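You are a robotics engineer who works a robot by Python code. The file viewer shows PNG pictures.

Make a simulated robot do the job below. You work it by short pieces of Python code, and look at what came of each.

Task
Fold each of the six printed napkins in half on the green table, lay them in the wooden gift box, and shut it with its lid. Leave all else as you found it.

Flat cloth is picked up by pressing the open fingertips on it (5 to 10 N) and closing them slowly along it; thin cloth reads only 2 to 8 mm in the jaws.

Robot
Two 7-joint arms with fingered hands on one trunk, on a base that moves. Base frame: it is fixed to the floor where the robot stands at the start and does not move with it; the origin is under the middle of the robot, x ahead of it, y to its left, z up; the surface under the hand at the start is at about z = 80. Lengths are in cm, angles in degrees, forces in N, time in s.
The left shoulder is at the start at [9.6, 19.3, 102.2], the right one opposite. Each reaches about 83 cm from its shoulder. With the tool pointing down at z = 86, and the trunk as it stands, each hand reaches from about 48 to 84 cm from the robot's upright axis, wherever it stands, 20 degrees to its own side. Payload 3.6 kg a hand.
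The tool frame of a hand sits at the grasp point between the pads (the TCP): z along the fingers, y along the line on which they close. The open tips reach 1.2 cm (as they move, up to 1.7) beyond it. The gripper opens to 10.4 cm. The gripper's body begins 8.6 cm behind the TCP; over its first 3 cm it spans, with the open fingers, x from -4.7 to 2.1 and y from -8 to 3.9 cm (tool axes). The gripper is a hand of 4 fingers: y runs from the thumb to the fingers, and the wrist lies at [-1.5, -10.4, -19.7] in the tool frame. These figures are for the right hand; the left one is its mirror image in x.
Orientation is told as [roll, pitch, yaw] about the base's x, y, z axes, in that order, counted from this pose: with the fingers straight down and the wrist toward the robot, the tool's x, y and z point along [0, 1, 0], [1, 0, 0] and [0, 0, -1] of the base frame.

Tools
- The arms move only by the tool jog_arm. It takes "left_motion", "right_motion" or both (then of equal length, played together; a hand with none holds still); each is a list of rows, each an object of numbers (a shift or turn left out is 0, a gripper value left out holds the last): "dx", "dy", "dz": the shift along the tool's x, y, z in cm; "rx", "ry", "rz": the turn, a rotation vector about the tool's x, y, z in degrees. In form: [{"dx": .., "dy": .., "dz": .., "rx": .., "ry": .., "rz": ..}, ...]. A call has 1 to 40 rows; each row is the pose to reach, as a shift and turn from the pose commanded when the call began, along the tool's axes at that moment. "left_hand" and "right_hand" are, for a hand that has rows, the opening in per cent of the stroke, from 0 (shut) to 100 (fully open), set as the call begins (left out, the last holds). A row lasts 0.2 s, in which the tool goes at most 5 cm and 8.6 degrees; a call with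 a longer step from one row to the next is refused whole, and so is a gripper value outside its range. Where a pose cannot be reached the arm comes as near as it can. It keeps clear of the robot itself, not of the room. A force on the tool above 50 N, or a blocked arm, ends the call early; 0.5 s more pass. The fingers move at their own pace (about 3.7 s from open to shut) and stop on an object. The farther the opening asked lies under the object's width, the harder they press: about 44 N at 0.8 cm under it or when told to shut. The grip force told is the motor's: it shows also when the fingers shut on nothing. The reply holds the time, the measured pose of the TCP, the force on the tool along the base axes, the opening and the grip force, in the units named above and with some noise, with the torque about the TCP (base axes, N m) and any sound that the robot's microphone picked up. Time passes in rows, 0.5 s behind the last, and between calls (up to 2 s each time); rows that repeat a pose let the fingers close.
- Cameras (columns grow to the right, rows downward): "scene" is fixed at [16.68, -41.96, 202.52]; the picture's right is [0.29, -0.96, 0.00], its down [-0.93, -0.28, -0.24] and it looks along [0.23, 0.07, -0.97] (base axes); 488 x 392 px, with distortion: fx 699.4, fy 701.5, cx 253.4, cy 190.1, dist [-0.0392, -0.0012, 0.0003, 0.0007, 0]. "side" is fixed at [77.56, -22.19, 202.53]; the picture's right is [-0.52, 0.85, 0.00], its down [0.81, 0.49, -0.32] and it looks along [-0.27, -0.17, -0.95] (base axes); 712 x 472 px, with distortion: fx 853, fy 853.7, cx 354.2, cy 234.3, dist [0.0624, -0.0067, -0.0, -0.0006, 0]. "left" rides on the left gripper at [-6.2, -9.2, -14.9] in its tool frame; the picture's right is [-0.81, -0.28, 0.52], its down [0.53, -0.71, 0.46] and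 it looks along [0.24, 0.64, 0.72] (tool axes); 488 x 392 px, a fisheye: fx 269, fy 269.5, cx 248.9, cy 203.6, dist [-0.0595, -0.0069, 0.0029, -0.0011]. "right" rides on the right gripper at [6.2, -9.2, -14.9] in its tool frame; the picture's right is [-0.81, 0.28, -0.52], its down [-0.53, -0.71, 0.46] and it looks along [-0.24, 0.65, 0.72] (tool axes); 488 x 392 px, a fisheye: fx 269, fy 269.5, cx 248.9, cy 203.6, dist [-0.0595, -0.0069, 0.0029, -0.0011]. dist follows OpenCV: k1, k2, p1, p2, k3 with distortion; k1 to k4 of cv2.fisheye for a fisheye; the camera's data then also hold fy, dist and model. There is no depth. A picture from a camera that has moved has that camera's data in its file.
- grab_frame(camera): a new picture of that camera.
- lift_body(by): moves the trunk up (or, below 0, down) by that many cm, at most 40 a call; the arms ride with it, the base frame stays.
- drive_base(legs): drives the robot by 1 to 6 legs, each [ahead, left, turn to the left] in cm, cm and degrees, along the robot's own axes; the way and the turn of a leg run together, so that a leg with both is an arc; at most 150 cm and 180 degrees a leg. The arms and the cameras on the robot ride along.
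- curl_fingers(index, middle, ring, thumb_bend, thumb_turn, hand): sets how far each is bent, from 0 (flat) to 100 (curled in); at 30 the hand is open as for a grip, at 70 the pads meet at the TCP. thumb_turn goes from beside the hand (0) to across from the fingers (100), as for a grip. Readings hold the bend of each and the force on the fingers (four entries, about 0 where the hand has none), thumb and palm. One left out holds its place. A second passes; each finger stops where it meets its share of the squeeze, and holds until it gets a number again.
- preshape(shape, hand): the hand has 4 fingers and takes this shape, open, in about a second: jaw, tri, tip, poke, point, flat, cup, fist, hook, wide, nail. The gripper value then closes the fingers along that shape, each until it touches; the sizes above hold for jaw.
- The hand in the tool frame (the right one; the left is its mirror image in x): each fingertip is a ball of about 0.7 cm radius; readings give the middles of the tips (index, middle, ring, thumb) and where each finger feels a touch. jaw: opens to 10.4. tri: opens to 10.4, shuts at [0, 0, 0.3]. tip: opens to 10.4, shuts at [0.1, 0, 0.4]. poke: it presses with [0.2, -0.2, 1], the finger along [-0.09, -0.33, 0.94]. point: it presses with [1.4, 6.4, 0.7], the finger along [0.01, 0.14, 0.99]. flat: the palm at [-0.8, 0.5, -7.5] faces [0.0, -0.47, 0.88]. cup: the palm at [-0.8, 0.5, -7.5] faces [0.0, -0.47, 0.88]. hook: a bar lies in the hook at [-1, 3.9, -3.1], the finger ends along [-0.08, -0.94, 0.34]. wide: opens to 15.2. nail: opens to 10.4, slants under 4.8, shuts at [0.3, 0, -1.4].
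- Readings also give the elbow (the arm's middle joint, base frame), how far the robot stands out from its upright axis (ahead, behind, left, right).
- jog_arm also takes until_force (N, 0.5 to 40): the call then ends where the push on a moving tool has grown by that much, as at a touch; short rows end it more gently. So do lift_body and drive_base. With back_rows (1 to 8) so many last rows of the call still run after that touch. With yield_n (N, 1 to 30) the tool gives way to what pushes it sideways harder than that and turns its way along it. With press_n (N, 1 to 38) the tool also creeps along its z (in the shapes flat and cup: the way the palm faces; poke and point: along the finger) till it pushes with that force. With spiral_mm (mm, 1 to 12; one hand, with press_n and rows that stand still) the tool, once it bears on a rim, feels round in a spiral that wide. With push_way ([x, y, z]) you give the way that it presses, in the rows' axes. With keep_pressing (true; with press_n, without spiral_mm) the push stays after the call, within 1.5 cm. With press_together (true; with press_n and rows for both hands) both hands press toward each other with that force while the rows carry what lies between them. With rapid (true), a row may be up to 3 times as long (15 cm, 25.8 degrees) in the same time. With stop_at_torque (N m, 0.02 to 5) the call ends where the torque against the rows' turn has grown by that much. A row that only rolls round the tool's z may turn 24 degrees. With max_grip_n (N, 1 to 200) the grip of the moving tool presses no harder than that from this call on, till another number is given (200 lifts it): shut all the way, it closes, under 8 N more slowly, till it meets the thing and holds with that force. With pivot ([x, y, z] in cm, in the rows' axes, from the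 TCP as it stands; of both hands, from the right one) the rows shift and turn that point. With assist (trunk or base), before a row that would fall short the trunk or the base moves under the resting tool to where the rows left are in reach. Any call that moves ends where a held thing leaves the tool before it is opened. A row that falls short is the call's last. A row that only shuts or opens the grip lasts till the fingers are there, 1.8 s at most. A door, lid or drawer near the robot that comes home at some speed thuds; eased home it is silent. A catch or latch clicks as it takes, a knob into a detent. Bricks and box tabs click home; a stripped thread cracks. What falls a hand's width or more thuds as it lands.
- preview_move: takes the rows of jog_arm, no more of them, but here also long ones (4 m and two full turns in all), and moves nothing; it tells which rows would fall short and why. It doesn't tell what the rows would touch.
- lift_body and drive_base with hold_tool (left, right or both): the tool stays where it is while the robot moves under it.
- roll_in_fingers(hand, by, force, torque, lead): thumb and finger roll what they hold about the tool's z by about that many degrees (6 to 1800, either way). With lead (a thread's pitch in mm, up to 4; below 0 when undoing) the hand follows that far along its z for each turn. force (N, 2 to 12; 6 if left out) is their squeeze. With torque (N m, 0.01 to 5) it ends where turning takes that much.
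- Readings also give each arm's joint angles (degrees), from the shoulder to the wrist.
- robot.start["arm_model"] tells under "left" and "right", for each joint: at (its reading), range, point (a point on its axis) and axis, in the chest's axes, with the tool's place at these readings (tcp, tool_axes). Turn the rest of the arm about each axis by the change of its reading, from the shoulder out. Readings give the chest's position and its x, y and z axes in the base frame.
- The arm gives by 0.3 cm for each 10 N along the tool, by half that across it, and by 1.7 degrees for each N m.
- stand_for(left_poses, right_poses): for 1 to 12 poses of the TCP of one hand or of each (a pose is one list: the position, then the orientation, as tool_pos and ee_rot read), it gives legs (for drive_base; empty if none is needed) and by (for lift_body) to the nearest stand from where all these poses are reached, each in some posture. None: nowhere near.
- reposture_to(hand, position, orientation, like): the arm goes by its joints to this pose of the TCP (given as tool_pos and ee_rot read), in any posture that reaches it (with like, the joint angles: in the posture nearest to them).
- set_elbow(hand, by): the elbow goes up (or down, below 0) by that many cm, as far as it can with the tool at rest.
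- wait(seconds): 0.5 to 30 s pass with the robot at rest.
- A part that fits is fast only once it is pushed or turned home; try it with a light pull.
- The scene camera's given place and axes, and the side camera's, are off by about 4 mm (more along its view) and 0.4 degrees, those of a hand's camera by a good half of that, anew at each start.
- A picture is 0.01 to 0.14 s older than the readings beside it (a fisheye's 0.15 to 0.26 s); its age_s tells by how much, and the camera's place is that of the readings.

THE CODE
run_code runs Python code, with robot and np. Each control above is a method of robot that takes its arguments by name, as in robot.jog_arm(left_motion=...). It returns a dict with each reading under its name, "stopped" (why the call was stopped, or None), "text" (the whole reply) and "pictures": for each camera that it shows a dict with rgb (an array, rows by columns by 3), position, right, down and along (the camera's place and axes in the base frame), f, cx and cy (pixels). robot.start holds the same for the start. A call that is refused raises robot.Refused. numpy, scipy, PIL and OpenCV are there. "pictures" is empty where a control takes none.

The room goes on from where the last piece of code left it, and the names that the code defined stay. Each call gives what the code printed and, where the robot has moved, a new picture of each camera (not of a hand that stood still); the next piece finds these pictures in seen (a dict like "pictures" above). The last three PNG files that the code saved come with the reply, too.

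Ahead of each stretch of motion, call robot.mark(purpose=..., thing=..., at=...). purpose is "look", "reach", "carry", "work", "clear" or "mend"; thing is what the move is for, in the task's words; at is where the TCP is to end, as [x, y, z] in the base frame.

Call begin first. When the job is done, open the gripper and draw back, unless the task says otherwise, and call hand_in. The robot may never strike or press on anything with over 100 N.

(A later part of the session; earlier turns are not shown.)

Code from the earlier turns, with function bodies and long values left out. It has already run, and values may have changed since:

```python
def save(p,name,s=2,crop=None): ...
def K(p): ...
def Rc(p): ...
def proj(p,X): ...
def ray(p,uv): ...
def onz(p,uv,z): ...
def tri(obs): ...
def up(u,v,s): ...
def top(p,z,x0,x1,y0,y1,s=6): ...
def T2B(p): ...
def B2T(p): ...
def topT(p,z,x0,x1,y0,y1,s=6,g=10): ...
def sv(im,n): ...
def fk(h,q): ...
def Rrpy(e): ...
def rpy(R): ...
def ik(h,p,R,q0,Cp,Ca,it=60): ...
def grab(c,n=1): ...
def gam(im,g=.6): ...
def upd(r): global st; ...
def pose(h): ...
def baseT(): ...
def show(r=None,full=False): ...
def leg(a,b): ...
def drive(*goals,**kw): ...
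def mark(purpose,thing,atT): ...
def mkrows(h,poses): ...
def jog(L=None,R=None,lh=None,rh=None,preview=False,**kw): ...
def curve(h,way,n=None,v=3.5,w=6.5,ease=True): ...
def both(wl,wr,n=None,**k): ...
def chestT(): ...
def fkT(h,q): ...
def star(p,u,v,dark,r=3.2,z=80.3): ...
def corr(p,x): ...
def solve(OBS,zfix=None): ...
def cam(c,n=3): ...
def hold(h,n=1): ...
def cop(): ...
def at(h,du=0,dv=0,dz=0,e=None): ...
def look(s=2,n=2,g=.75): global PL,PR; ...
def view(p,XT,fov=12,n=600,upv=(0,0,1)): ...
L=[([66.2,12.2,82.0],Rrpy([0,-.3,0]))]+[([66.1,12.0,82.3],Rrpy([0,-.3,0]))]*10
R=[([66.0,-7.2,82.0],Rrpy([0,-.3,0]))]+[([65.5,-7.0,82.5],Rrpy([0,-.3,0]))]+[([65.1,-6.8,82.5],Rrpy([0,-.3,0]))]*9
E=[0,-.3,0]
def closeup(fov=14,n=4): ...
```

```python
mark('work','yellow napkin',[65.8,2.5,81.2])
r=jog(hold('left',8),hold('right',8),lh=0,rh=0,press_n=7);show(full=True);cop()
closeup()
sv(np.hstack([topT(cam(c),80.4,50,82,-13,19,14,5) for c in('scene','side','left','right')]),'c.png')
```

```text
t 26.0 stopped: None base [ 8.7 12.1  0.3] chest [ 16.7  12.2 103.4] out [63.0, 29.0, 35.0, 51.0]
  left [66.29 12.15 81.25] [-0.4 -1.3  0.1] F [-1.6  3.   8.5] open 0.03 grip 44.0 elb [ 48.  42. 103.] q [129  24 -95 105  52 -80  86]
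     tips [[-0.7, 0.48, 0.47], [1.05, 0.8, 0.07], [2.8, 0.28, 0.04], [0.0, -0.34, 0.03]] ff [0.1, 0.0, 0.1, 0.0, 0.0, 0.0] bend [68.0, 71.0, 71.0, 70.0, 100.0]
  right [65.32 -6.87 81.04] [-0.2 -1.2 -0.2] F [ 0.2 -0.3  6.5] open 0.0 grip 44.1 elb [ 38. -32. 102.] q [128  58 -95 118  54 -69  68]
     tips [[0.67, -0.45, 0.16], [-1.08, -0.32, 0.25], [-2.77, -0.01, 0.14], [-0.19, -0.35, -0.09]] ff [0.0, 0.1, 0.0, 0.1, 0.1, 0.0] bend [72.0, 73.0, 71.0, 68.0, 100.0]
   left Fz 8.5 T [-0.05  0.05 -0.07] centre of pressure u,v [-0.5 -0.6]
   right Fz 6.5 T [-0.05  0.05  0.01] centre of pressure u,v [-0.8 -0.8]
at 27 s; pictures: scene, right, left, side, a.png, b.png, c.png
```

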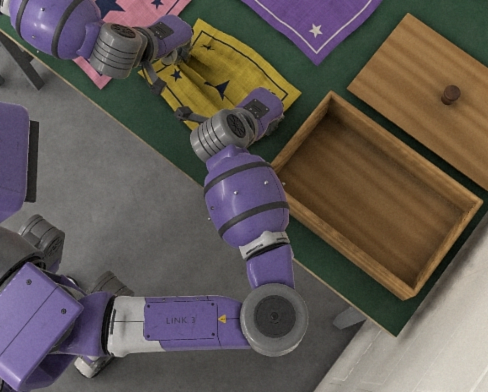

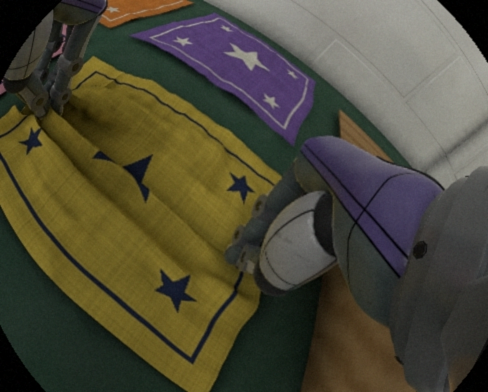

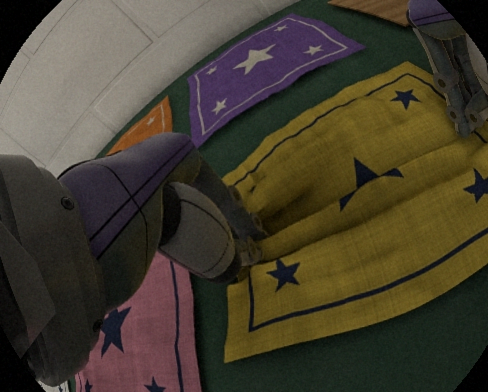

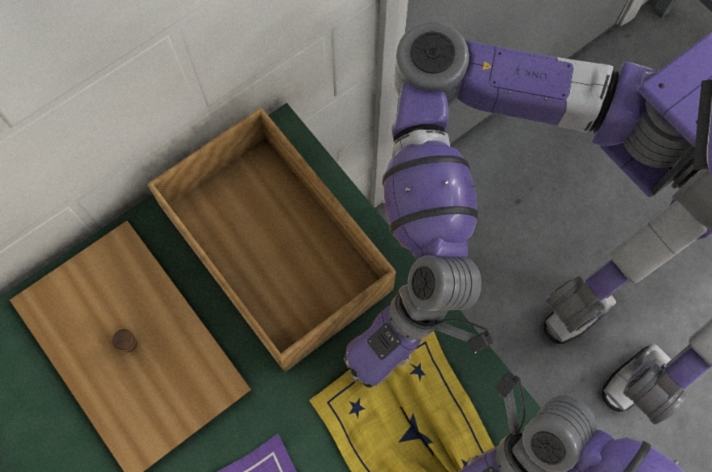

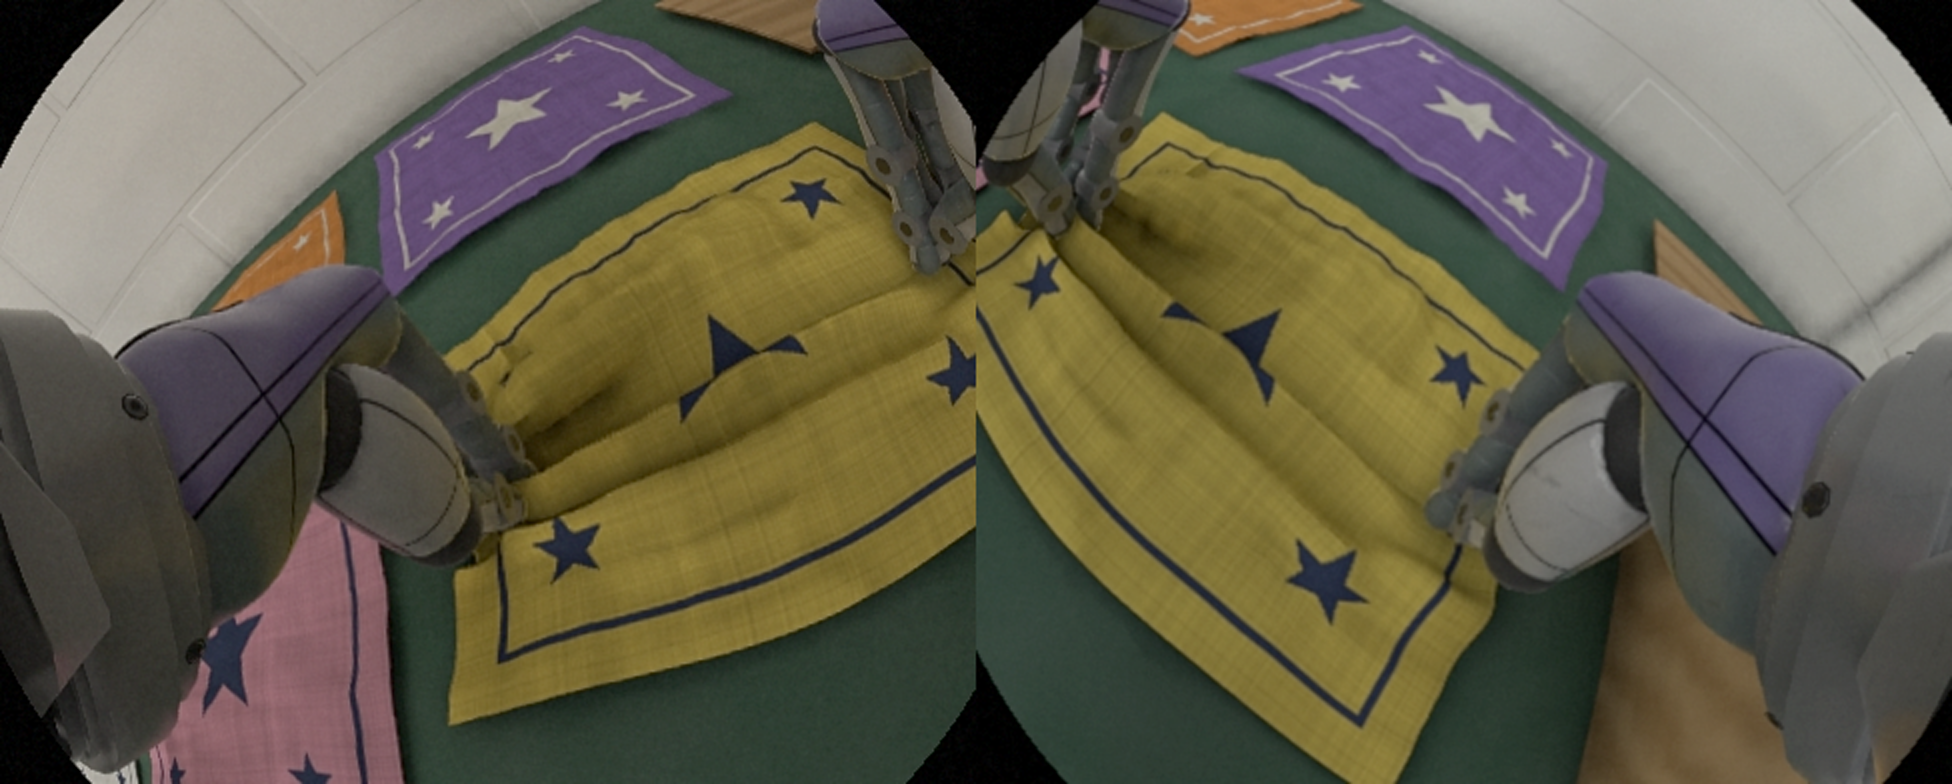

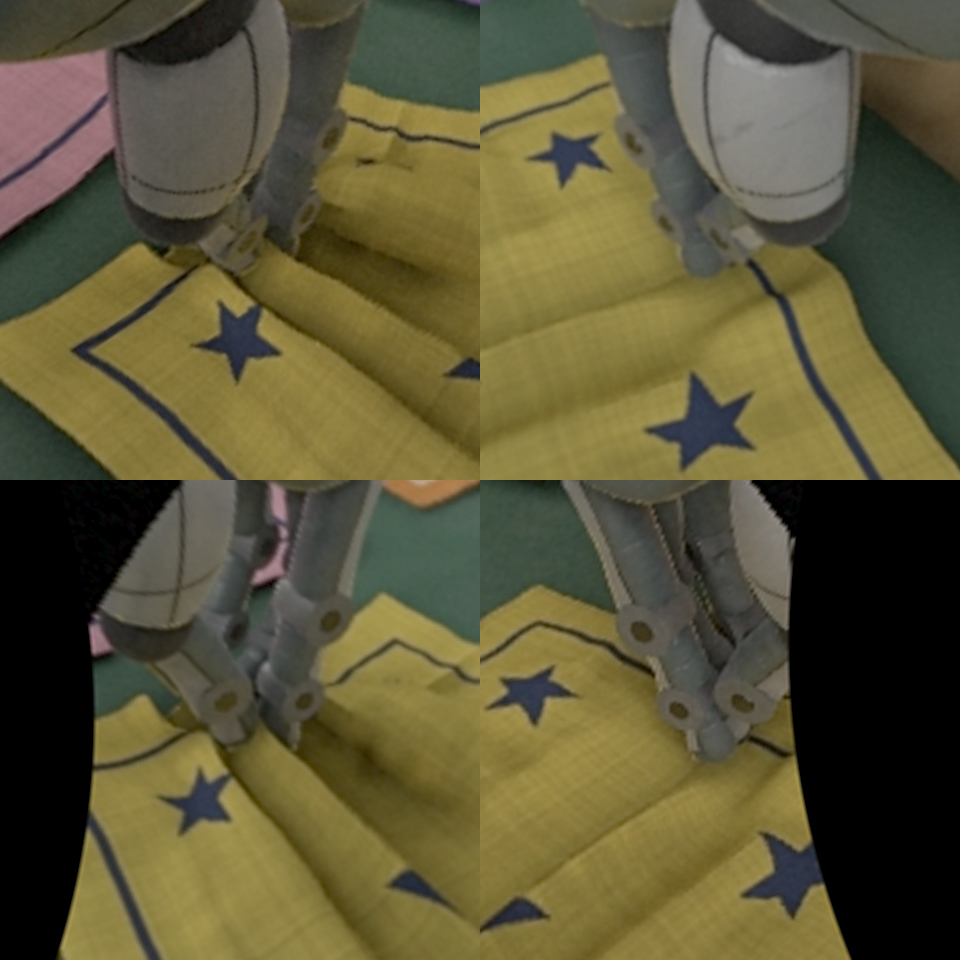

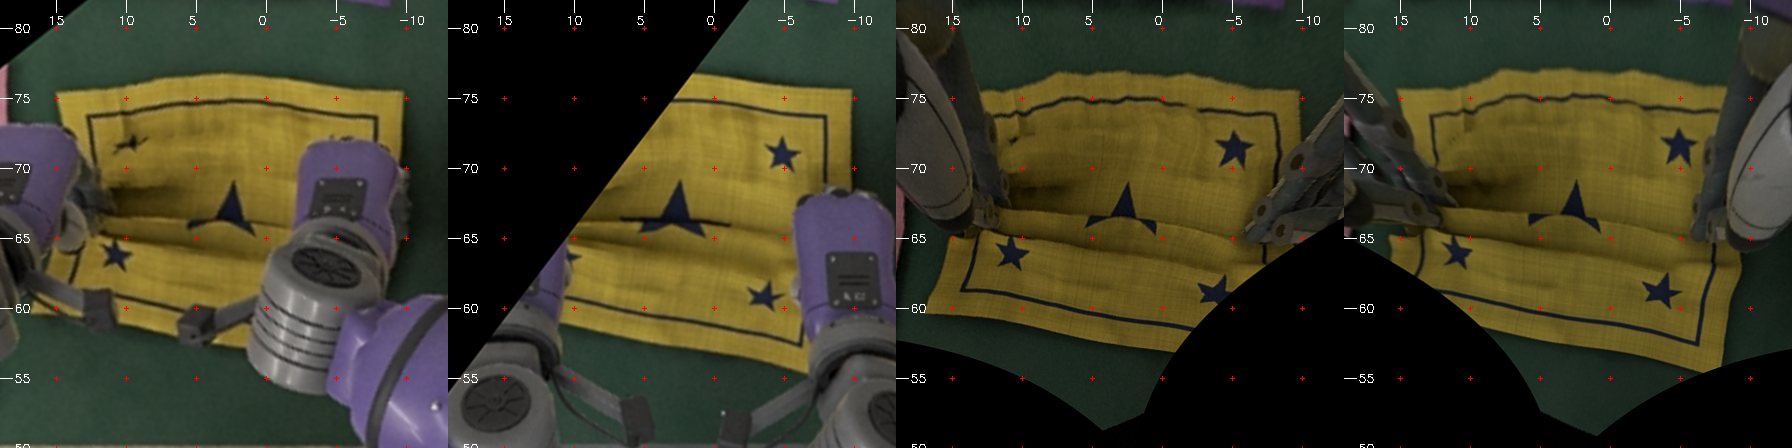

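```python
mark('work','yellow napkin',[65.8,2.5,84.3])
r=jog([at('left',dz=z) for z in(.6,1.4,2.3,3.1)],[at('right',dz=z) for z in(.6,1.4,2.3,3.2)]);show(full=True)
closeup()
```

```text
t 28.5 stopped: None base [ 8.7 12.1  0.3] chest [ 16.8  12.2 103.4] out [62.0, 29.0, 35.0, 51.0]
  left [66.22 12.11 83.97] [-0.3 -1.   0.1] F [-0.2  0.6  0. ] open 0.03 grip 43.8 elb [ 48.  42. 104.] q [131  24 -93 105  56 -82  84]
     tips [[-0.7, 0.48, 0.47], [1.05, 0.8, 0.07], [2.8, 0.28, 0.04], [0.0, -0.22, 0.02]] ff [0.0, 0.1, 0.1, 0.1, 0.0, 0.0] bend [68.0, 71.0, 71.0, 70.0, 100.0]
  right [65.33 -6.96 83.9 ] [-0.1 -0.9 -0.2] F [0.1 0.1 0. ] open 0.0 grip 23.4 elb [ 38. -32. 104.] q [131  58 -93 118  58 -72  66]
     tips [[0.57, -0.23, 0.14], [-1.1, -0.12, 0.23], [-2.77, 0.21, 0.08], [-0.22, -0.24, -0.08]] ff [0.0, 0.0, 0.0, 0.2, 0.1, 0.0] bend [72.0, 72.0, 71.0, 69.0, 100.0]
at 28 s; pictures: scene, right, left, side, a.png, b.png
```

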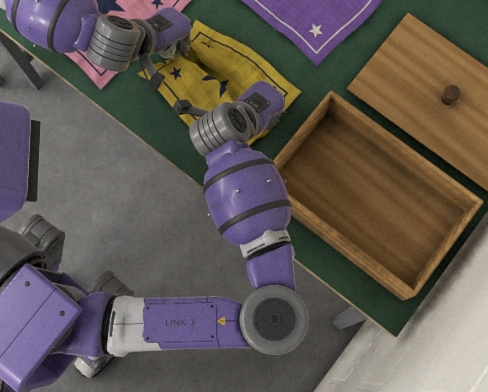

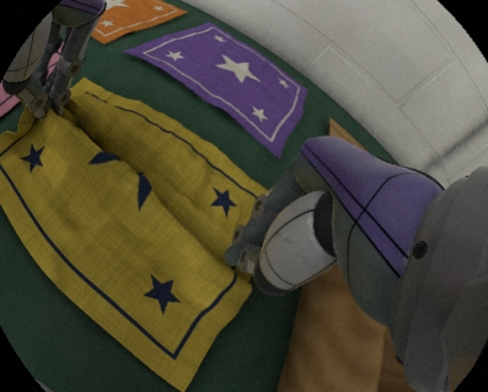

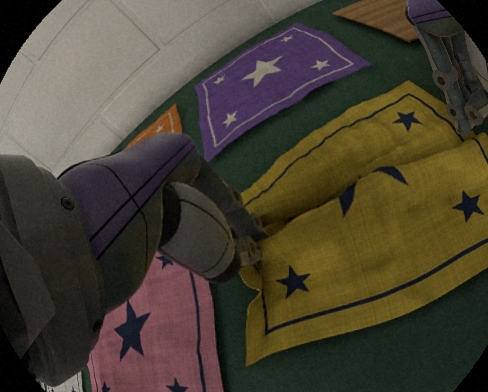

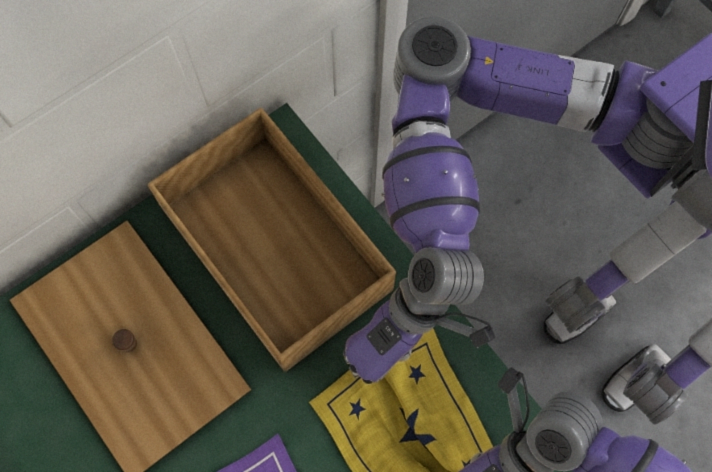

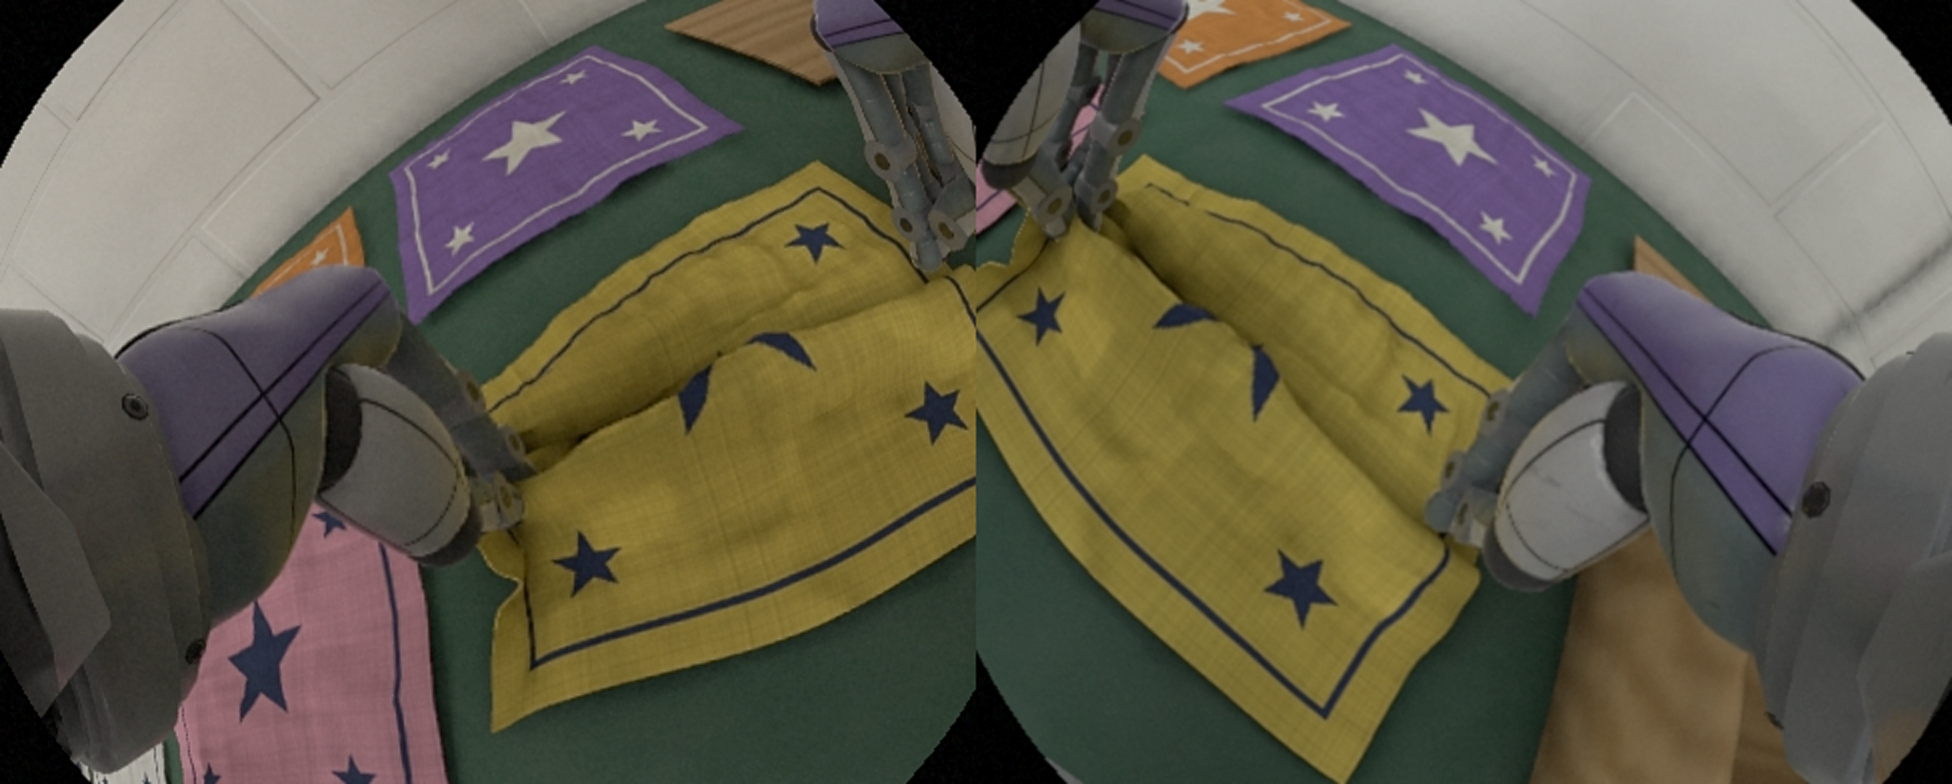

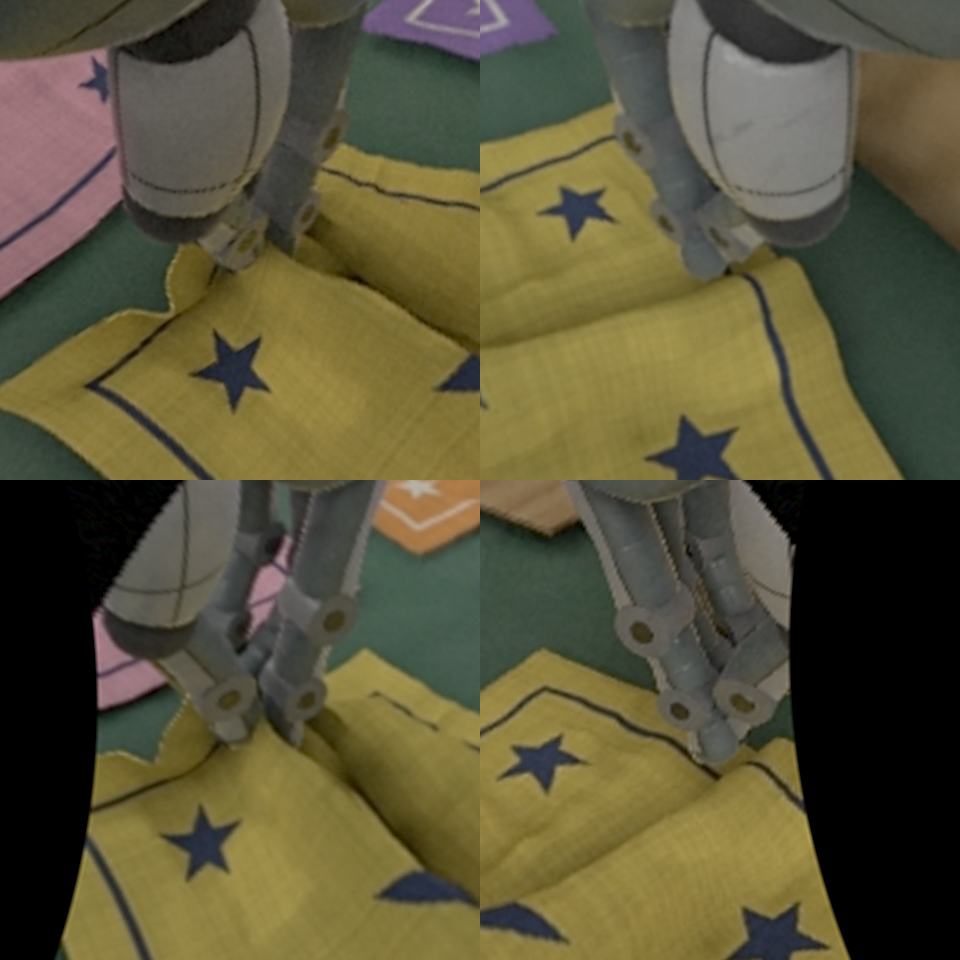

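```python
look(n=8);PS=cam('scene',6);PD=cam('side',6)
sv(gam(np.hstack([view(PL,[66,2.5,81],40,900),view(PR,[66,2.5,81],40,900)]),.7),'a.png')
sv(gam(np.hstack([topT(PS,81,50,82,-13,19,25,5),topT(PD,81,50,82,-13,19,25,5)]),.8),'b.png')
```

```text
at 28 s; pictures: a.png, b.png
```

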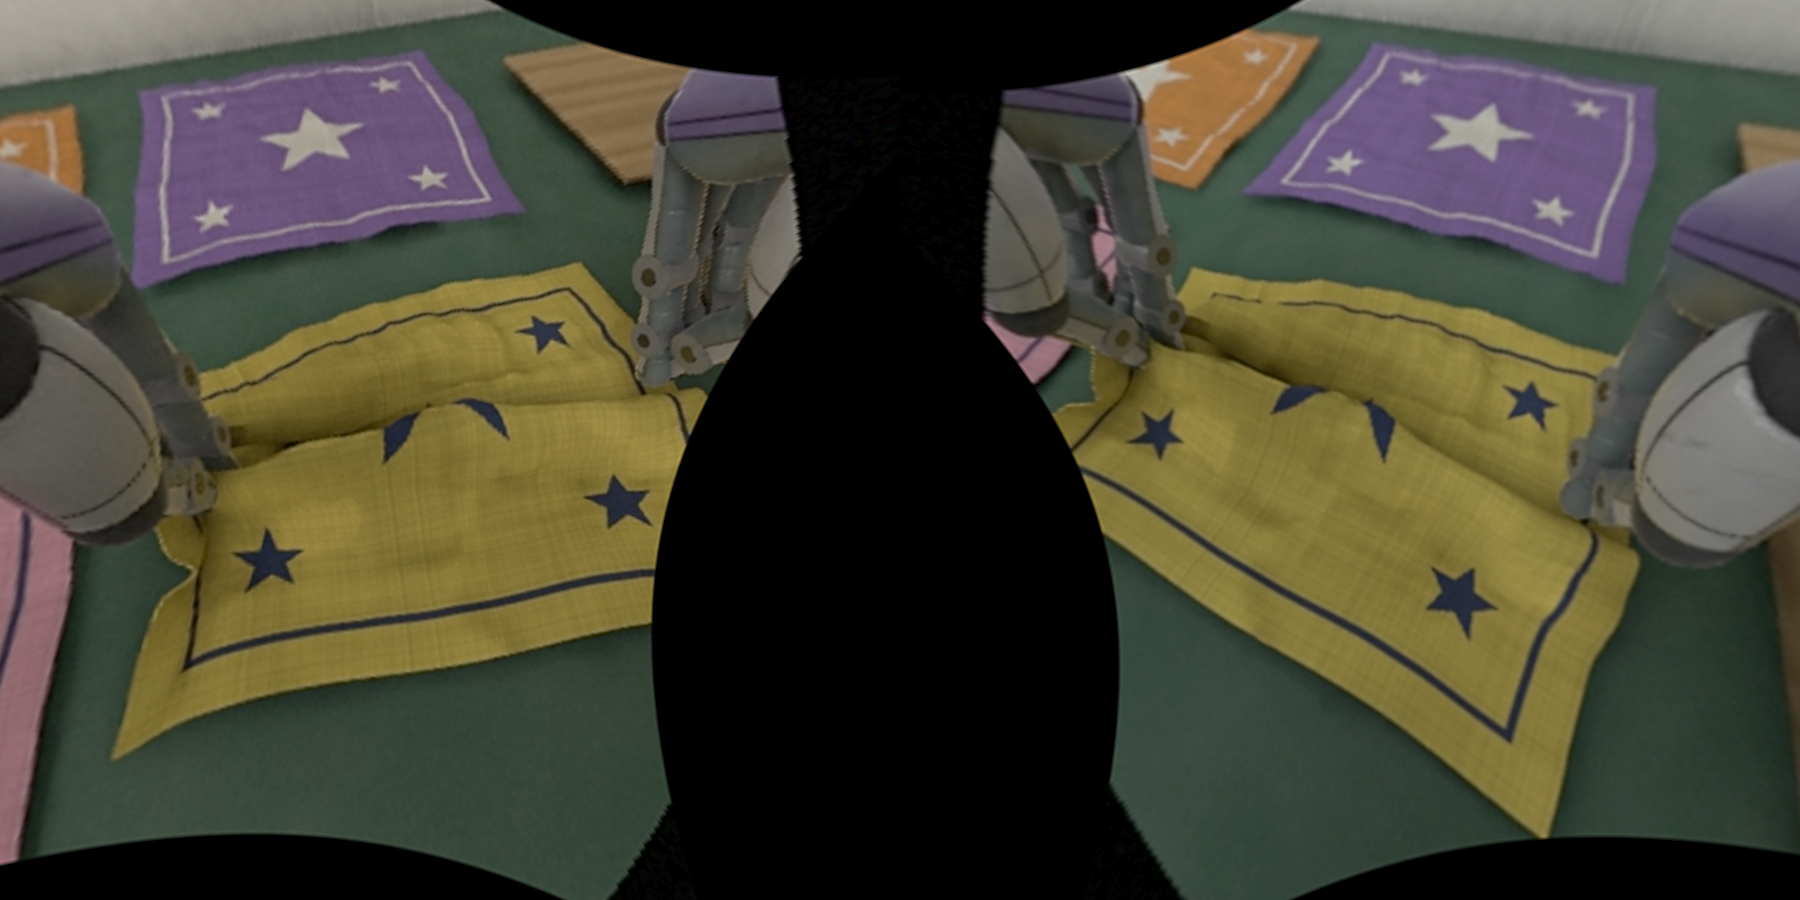

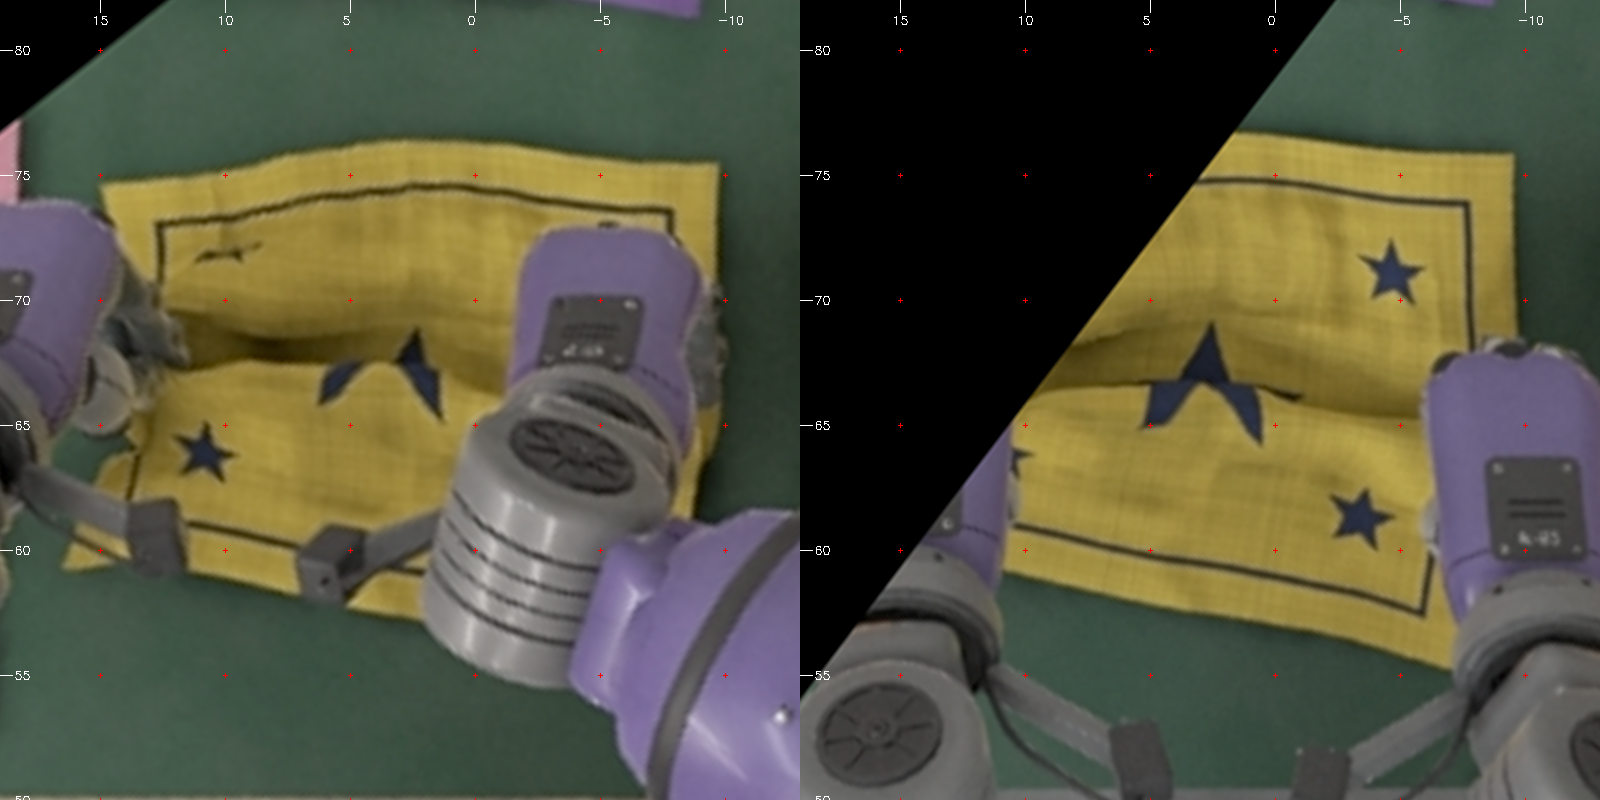

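```python
mark('mend','yellow napkin',[65.2,-6.3,81.3])
E=[0,-.5,0]
R=[([65.3,-6.8,84.0],Rrpy(E))]*6+[([65.2,-6.4,83.6],Rrpy(E)),([65.2,-6.3,83],Rrpy(E)),([65.2,-6.3,82.3],Rrpy(E)),([65.2,-6.3,81.7],Rrpy(E))]
r=jog(R=R,rh=62)
r=jog(R=hold('right',4),press_n=5);show(full=True);cop()
closeup()
```

```text
t 32.0 stopped: None base [ 8.7 12.1  0.3] chest [ 16.8  12.2 103.4] out [63.0, 29.0, 35.0, 50.0]
  left [66.18 12.09 83.98] [-0.3 -1.1  0.1] F [-0.1  0.5 -0.1] open 0.03 grip 44.2 elb [ 48.  42. 104.] q [131  24 -93 105  56 -82  84]
     tips [[-0.7, 0.48, 0.47], [1.05, 0.8, 0.07], [2.8, 0.28, 0.04], [0.0, -0.22, 0.02]] ff [0.1, 0.0, 0.1, 0.1, 0.1, 0.1] bend [68.0, 71.0, 71.0, 70.0, 100.0]
  right [65.28 -6.31 81.18] [-0.1 -0.6 -0.3] F [-0.2 -0.7  5.9] open 6.38 grip 0.0 elb [ 38. -31. 102.] q [127  57 -94 118  54 -71  68]
     tips [[0.56, 3.89, 0.44], [-1.11, 3.83, 0.39], [-2.84, 4.01, -0.01], [0.04, -4.16, 0.32]] ff [0.1, 0.1, 0.0, 0.0, 0.0, 0.0] bend [45.0, 45.0, 45.0, 46.0, 99.0]
   left Fz -0.1 T [-0.06  0.01 -0.07] centre of pressure u,v [10.1 57.4]
   right Fz 5.9 T [-0.06 -0.   -0.07] centre of pressure u,v [ 0.  -1.1]
at 32 s; pictures: scene, right, side, a.png, b.png
```

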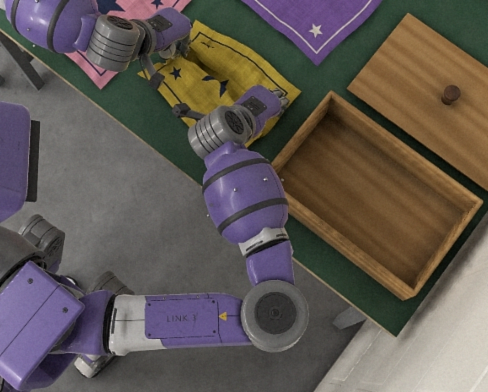

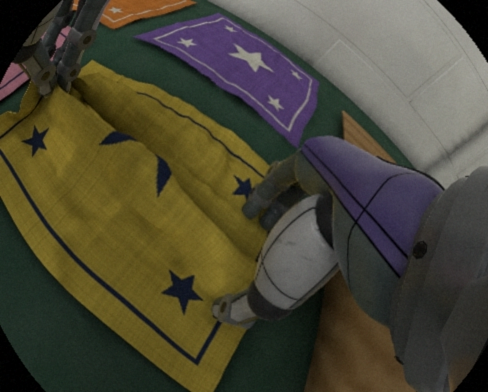

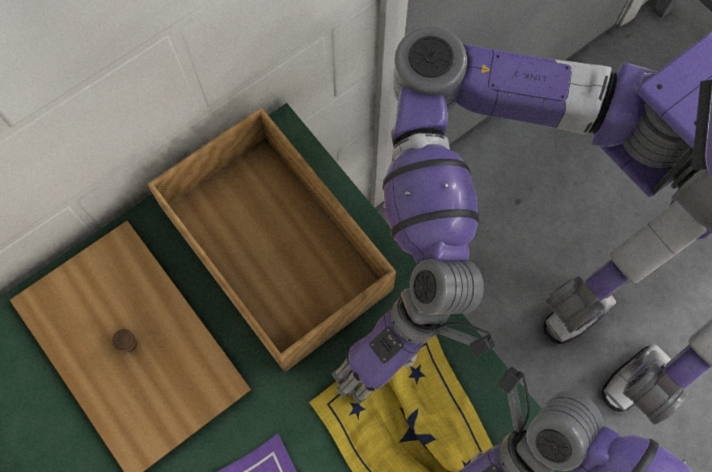

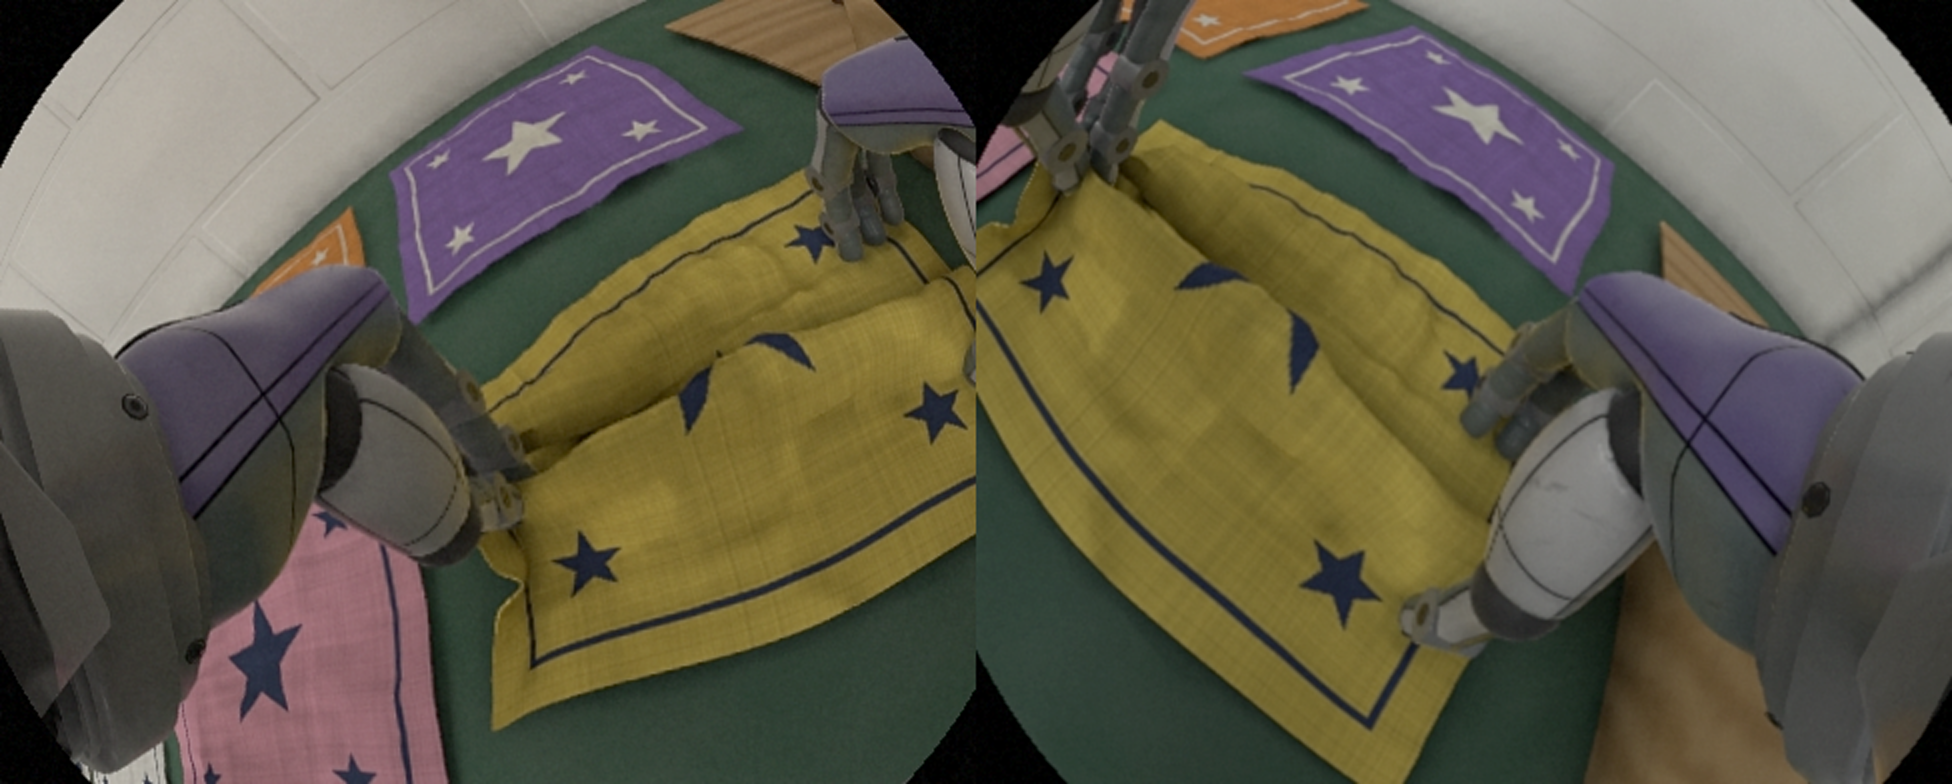

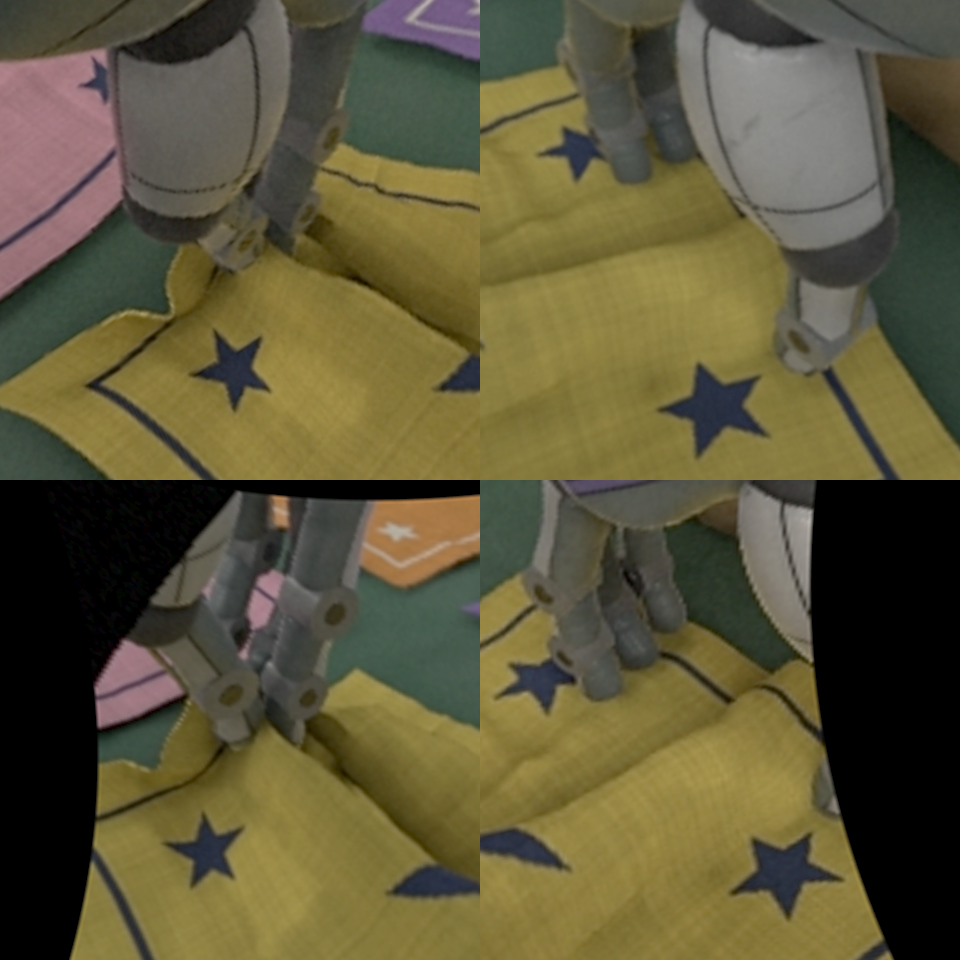

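```python
mark('work','yellow napkin',[65.3,-6.3,81.2])
r=jog(R=hold('right',13),rh=0,press_n=5);show(full=True);cop()
closeup()
```

```text
t 38.3 stopped: None base [ 8.7 12.1  0.3] chest [ 16.8  12.2 103.4] out [62.0, 29.0, 35.0, 50.0]
  left [66.18 12.11 83.99] [-0.3 -1.1  0.1] F [ 0.2  0.8 -0.2] open 0.03 grip 44.3 elb [ 48.  42. 104.] q [131  24 -93 105  56 -82  84]
     tips [[-0.7, 0.48, 0.47], [1.05, 0.8, 0.07], [2.8, 0.28, 0.04], [0.0, -0.22, 0.02]] ff [0.1, 0.0, 0.1, 0.0, 0.1, 0.0] bend [68.0, 71.0, 71.0, 70.0, 100.0]
  right [65.17 -6.17 81.2 ] [-0.  -0.6 -0.2] F [-1.1  1.   5.1] open 0.0 grip 44.6 elb [ 38. -31. 102.] q [127  57 -93 118  54 -71  68]
     tips [[0.7, 0.71, 0.37], [-0.98, -0.36, 0.21], [-2.78, -0.14, 0.08], [0.26, -0.57, 0.12]] ff [0.0, 0.0, 0.0, 0.0, 0.1, 0.1] bend [70.0, 73.0, 72.0, 68.0, 100.0]
   left Fz -0.2 T [-0.1   0.04 -0.08] centre of pressure u,v [18.3 49.9]
   right Fz 5.1 T [0.03 0.04 0.  ] centre of pressure u,v [-0.8  0.5]
at 38 s; pictures: scene, right, side, a.png, b.png
```

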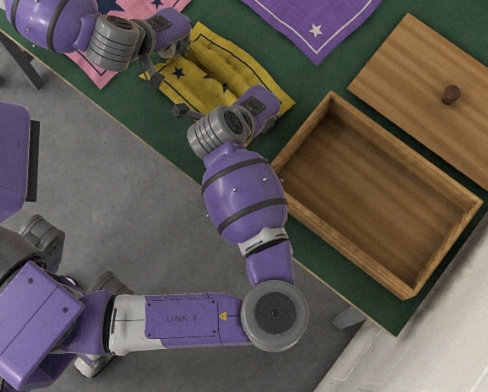

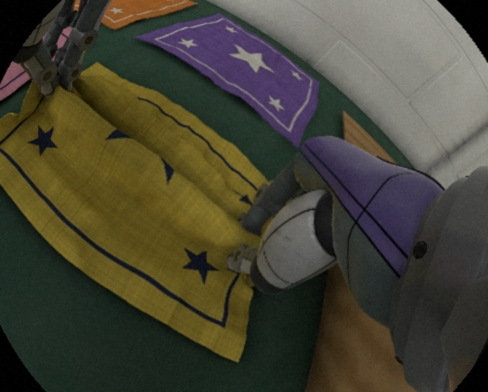

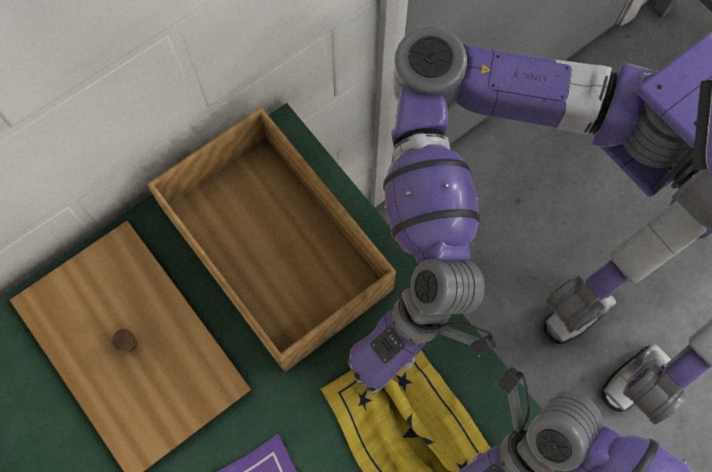

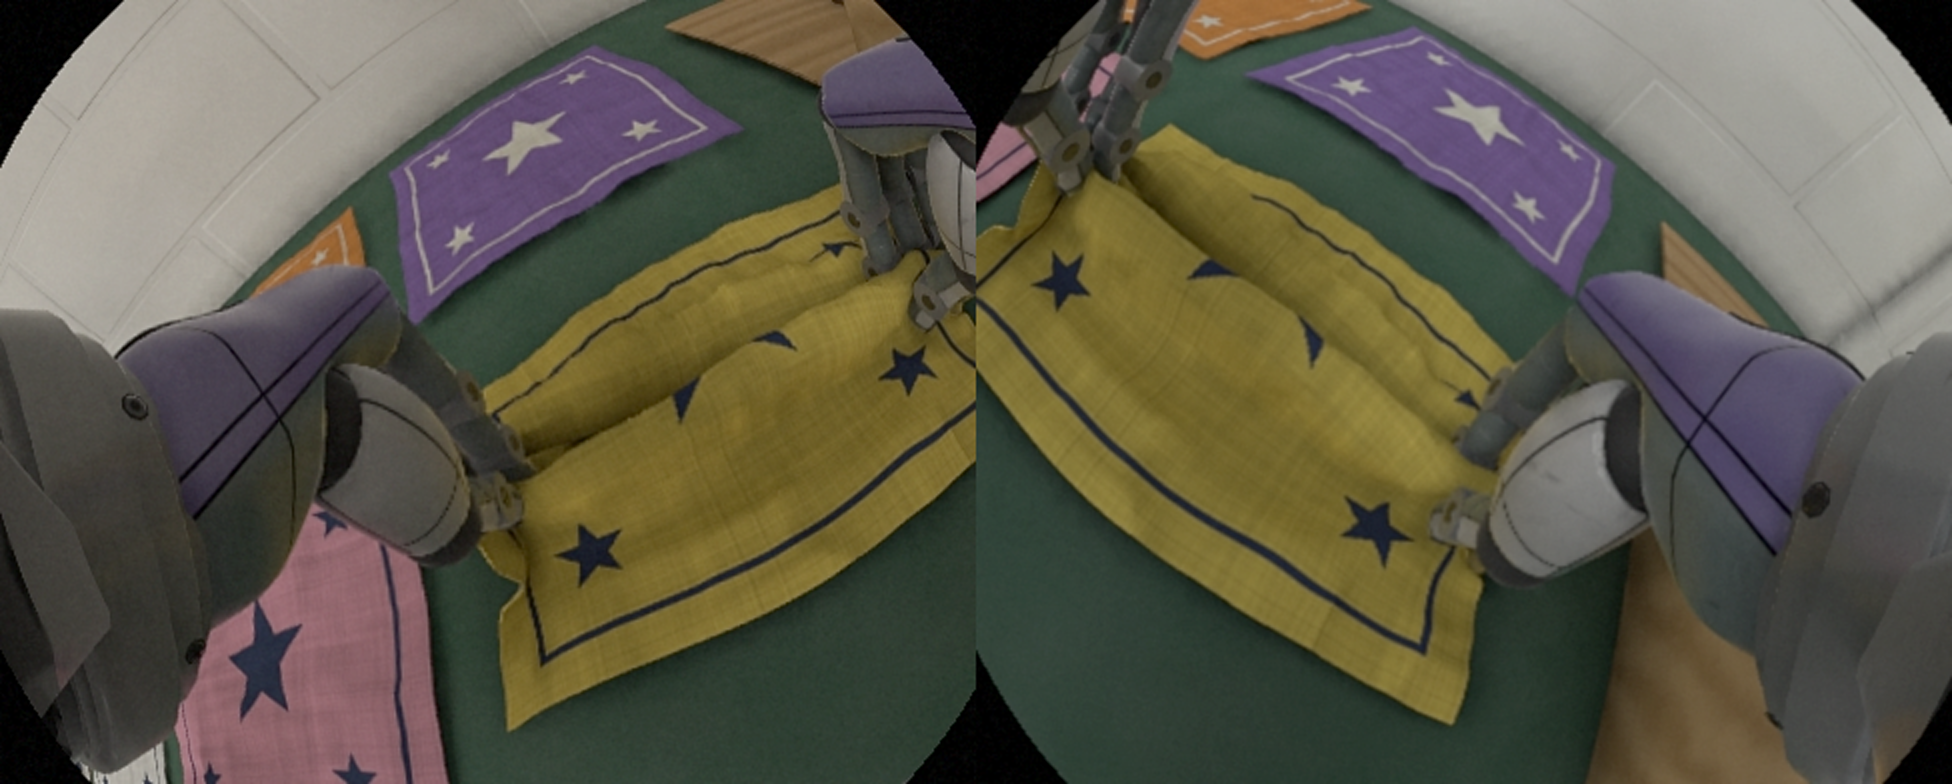

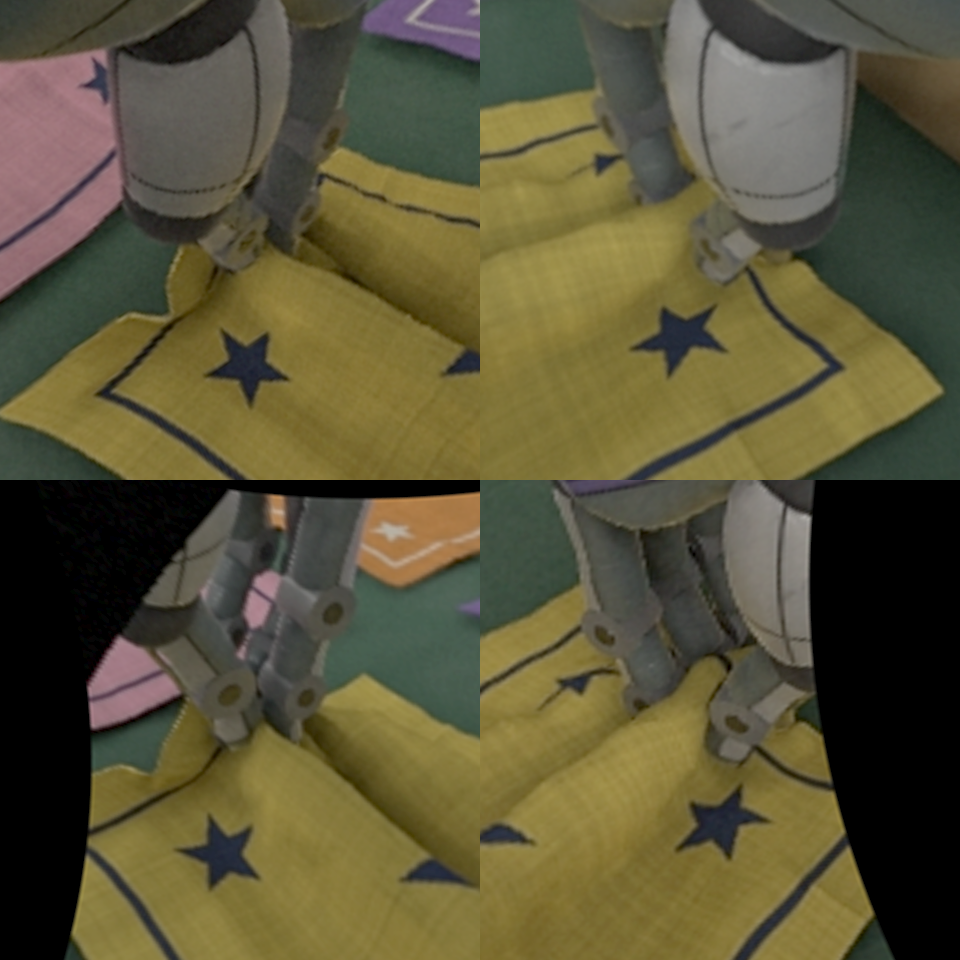

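```python
mark('work','yellow napkin',[64.5,3,93])
L,R=both([[65.8,12.1,86,0,-.5,0],[64.5,12.2,93,0,0,0]],[[65.2,-6.2,85,0,-.5,0],[64.5,-6.3,93,0,0,0]],n=9)
r=jog(L,R);show(full=True)
look(n=4)
sv(gam(np.hstack([view(PL,[65,2.5,87],36,800),view(PR,[65,2.5,87],36,800)]),.7),'b.png')
PD=cam('side',4);PS=cam('scene',4)
sv(gam(np.hstack([view(PS,[65,2.5,85],36,700,(1,0,0)),view(PD,[65,2.5,85],36,700,(1,0,0))]),.8),'c.png')
```

```text
t 40.6 stopped: None base [ 8.7 12.1  0.3] chest [ 16.8  12.2 103.4] out [61.0, 29.0, 35.0, 50.0]
  left [64.64 12.18 92.99] [ 0.1  0.  -0. ] F [-0.2  0.  -0.1] open 0.03 grip 44.2 elb [ 47.  41. 109.] q [140  24 -86 104  67 -90  80]
     tips [[-0.7, 0.48, 0.47], [1.05, 0.8, 0.07], [2.8, 0.28, 0.04], [0.0, -0.22, 0.02]] ff [0.0, 0.0, 0.0, 0.0, 0.1, 0.0] bend [68.0, 71.0, 71.0, 70.0, 100.0]
  right [64.51 -6.4  92.75] [0.1 0.3 0.3] F [-0.   0.1 -0.1] open 0.0 grip 43.6 elb [ 38. -31. 107.] q [140  56 -86 115  71 -82  60]
     tips [[0.7, 0.71, 0.37], [-0.98, -0.36, 0.21], [-2.76, -0.18, -0.06], [0.22, -0.53, 0.07]] ff [0.1, 0.1, 0.1, 0.0, 0.0, 0.0] bend [70.0, 73.0, 72.0, 69.0, 100.0]
at 42 s; pictures: scene, right, left, side, a.png, b.png, c.png
```

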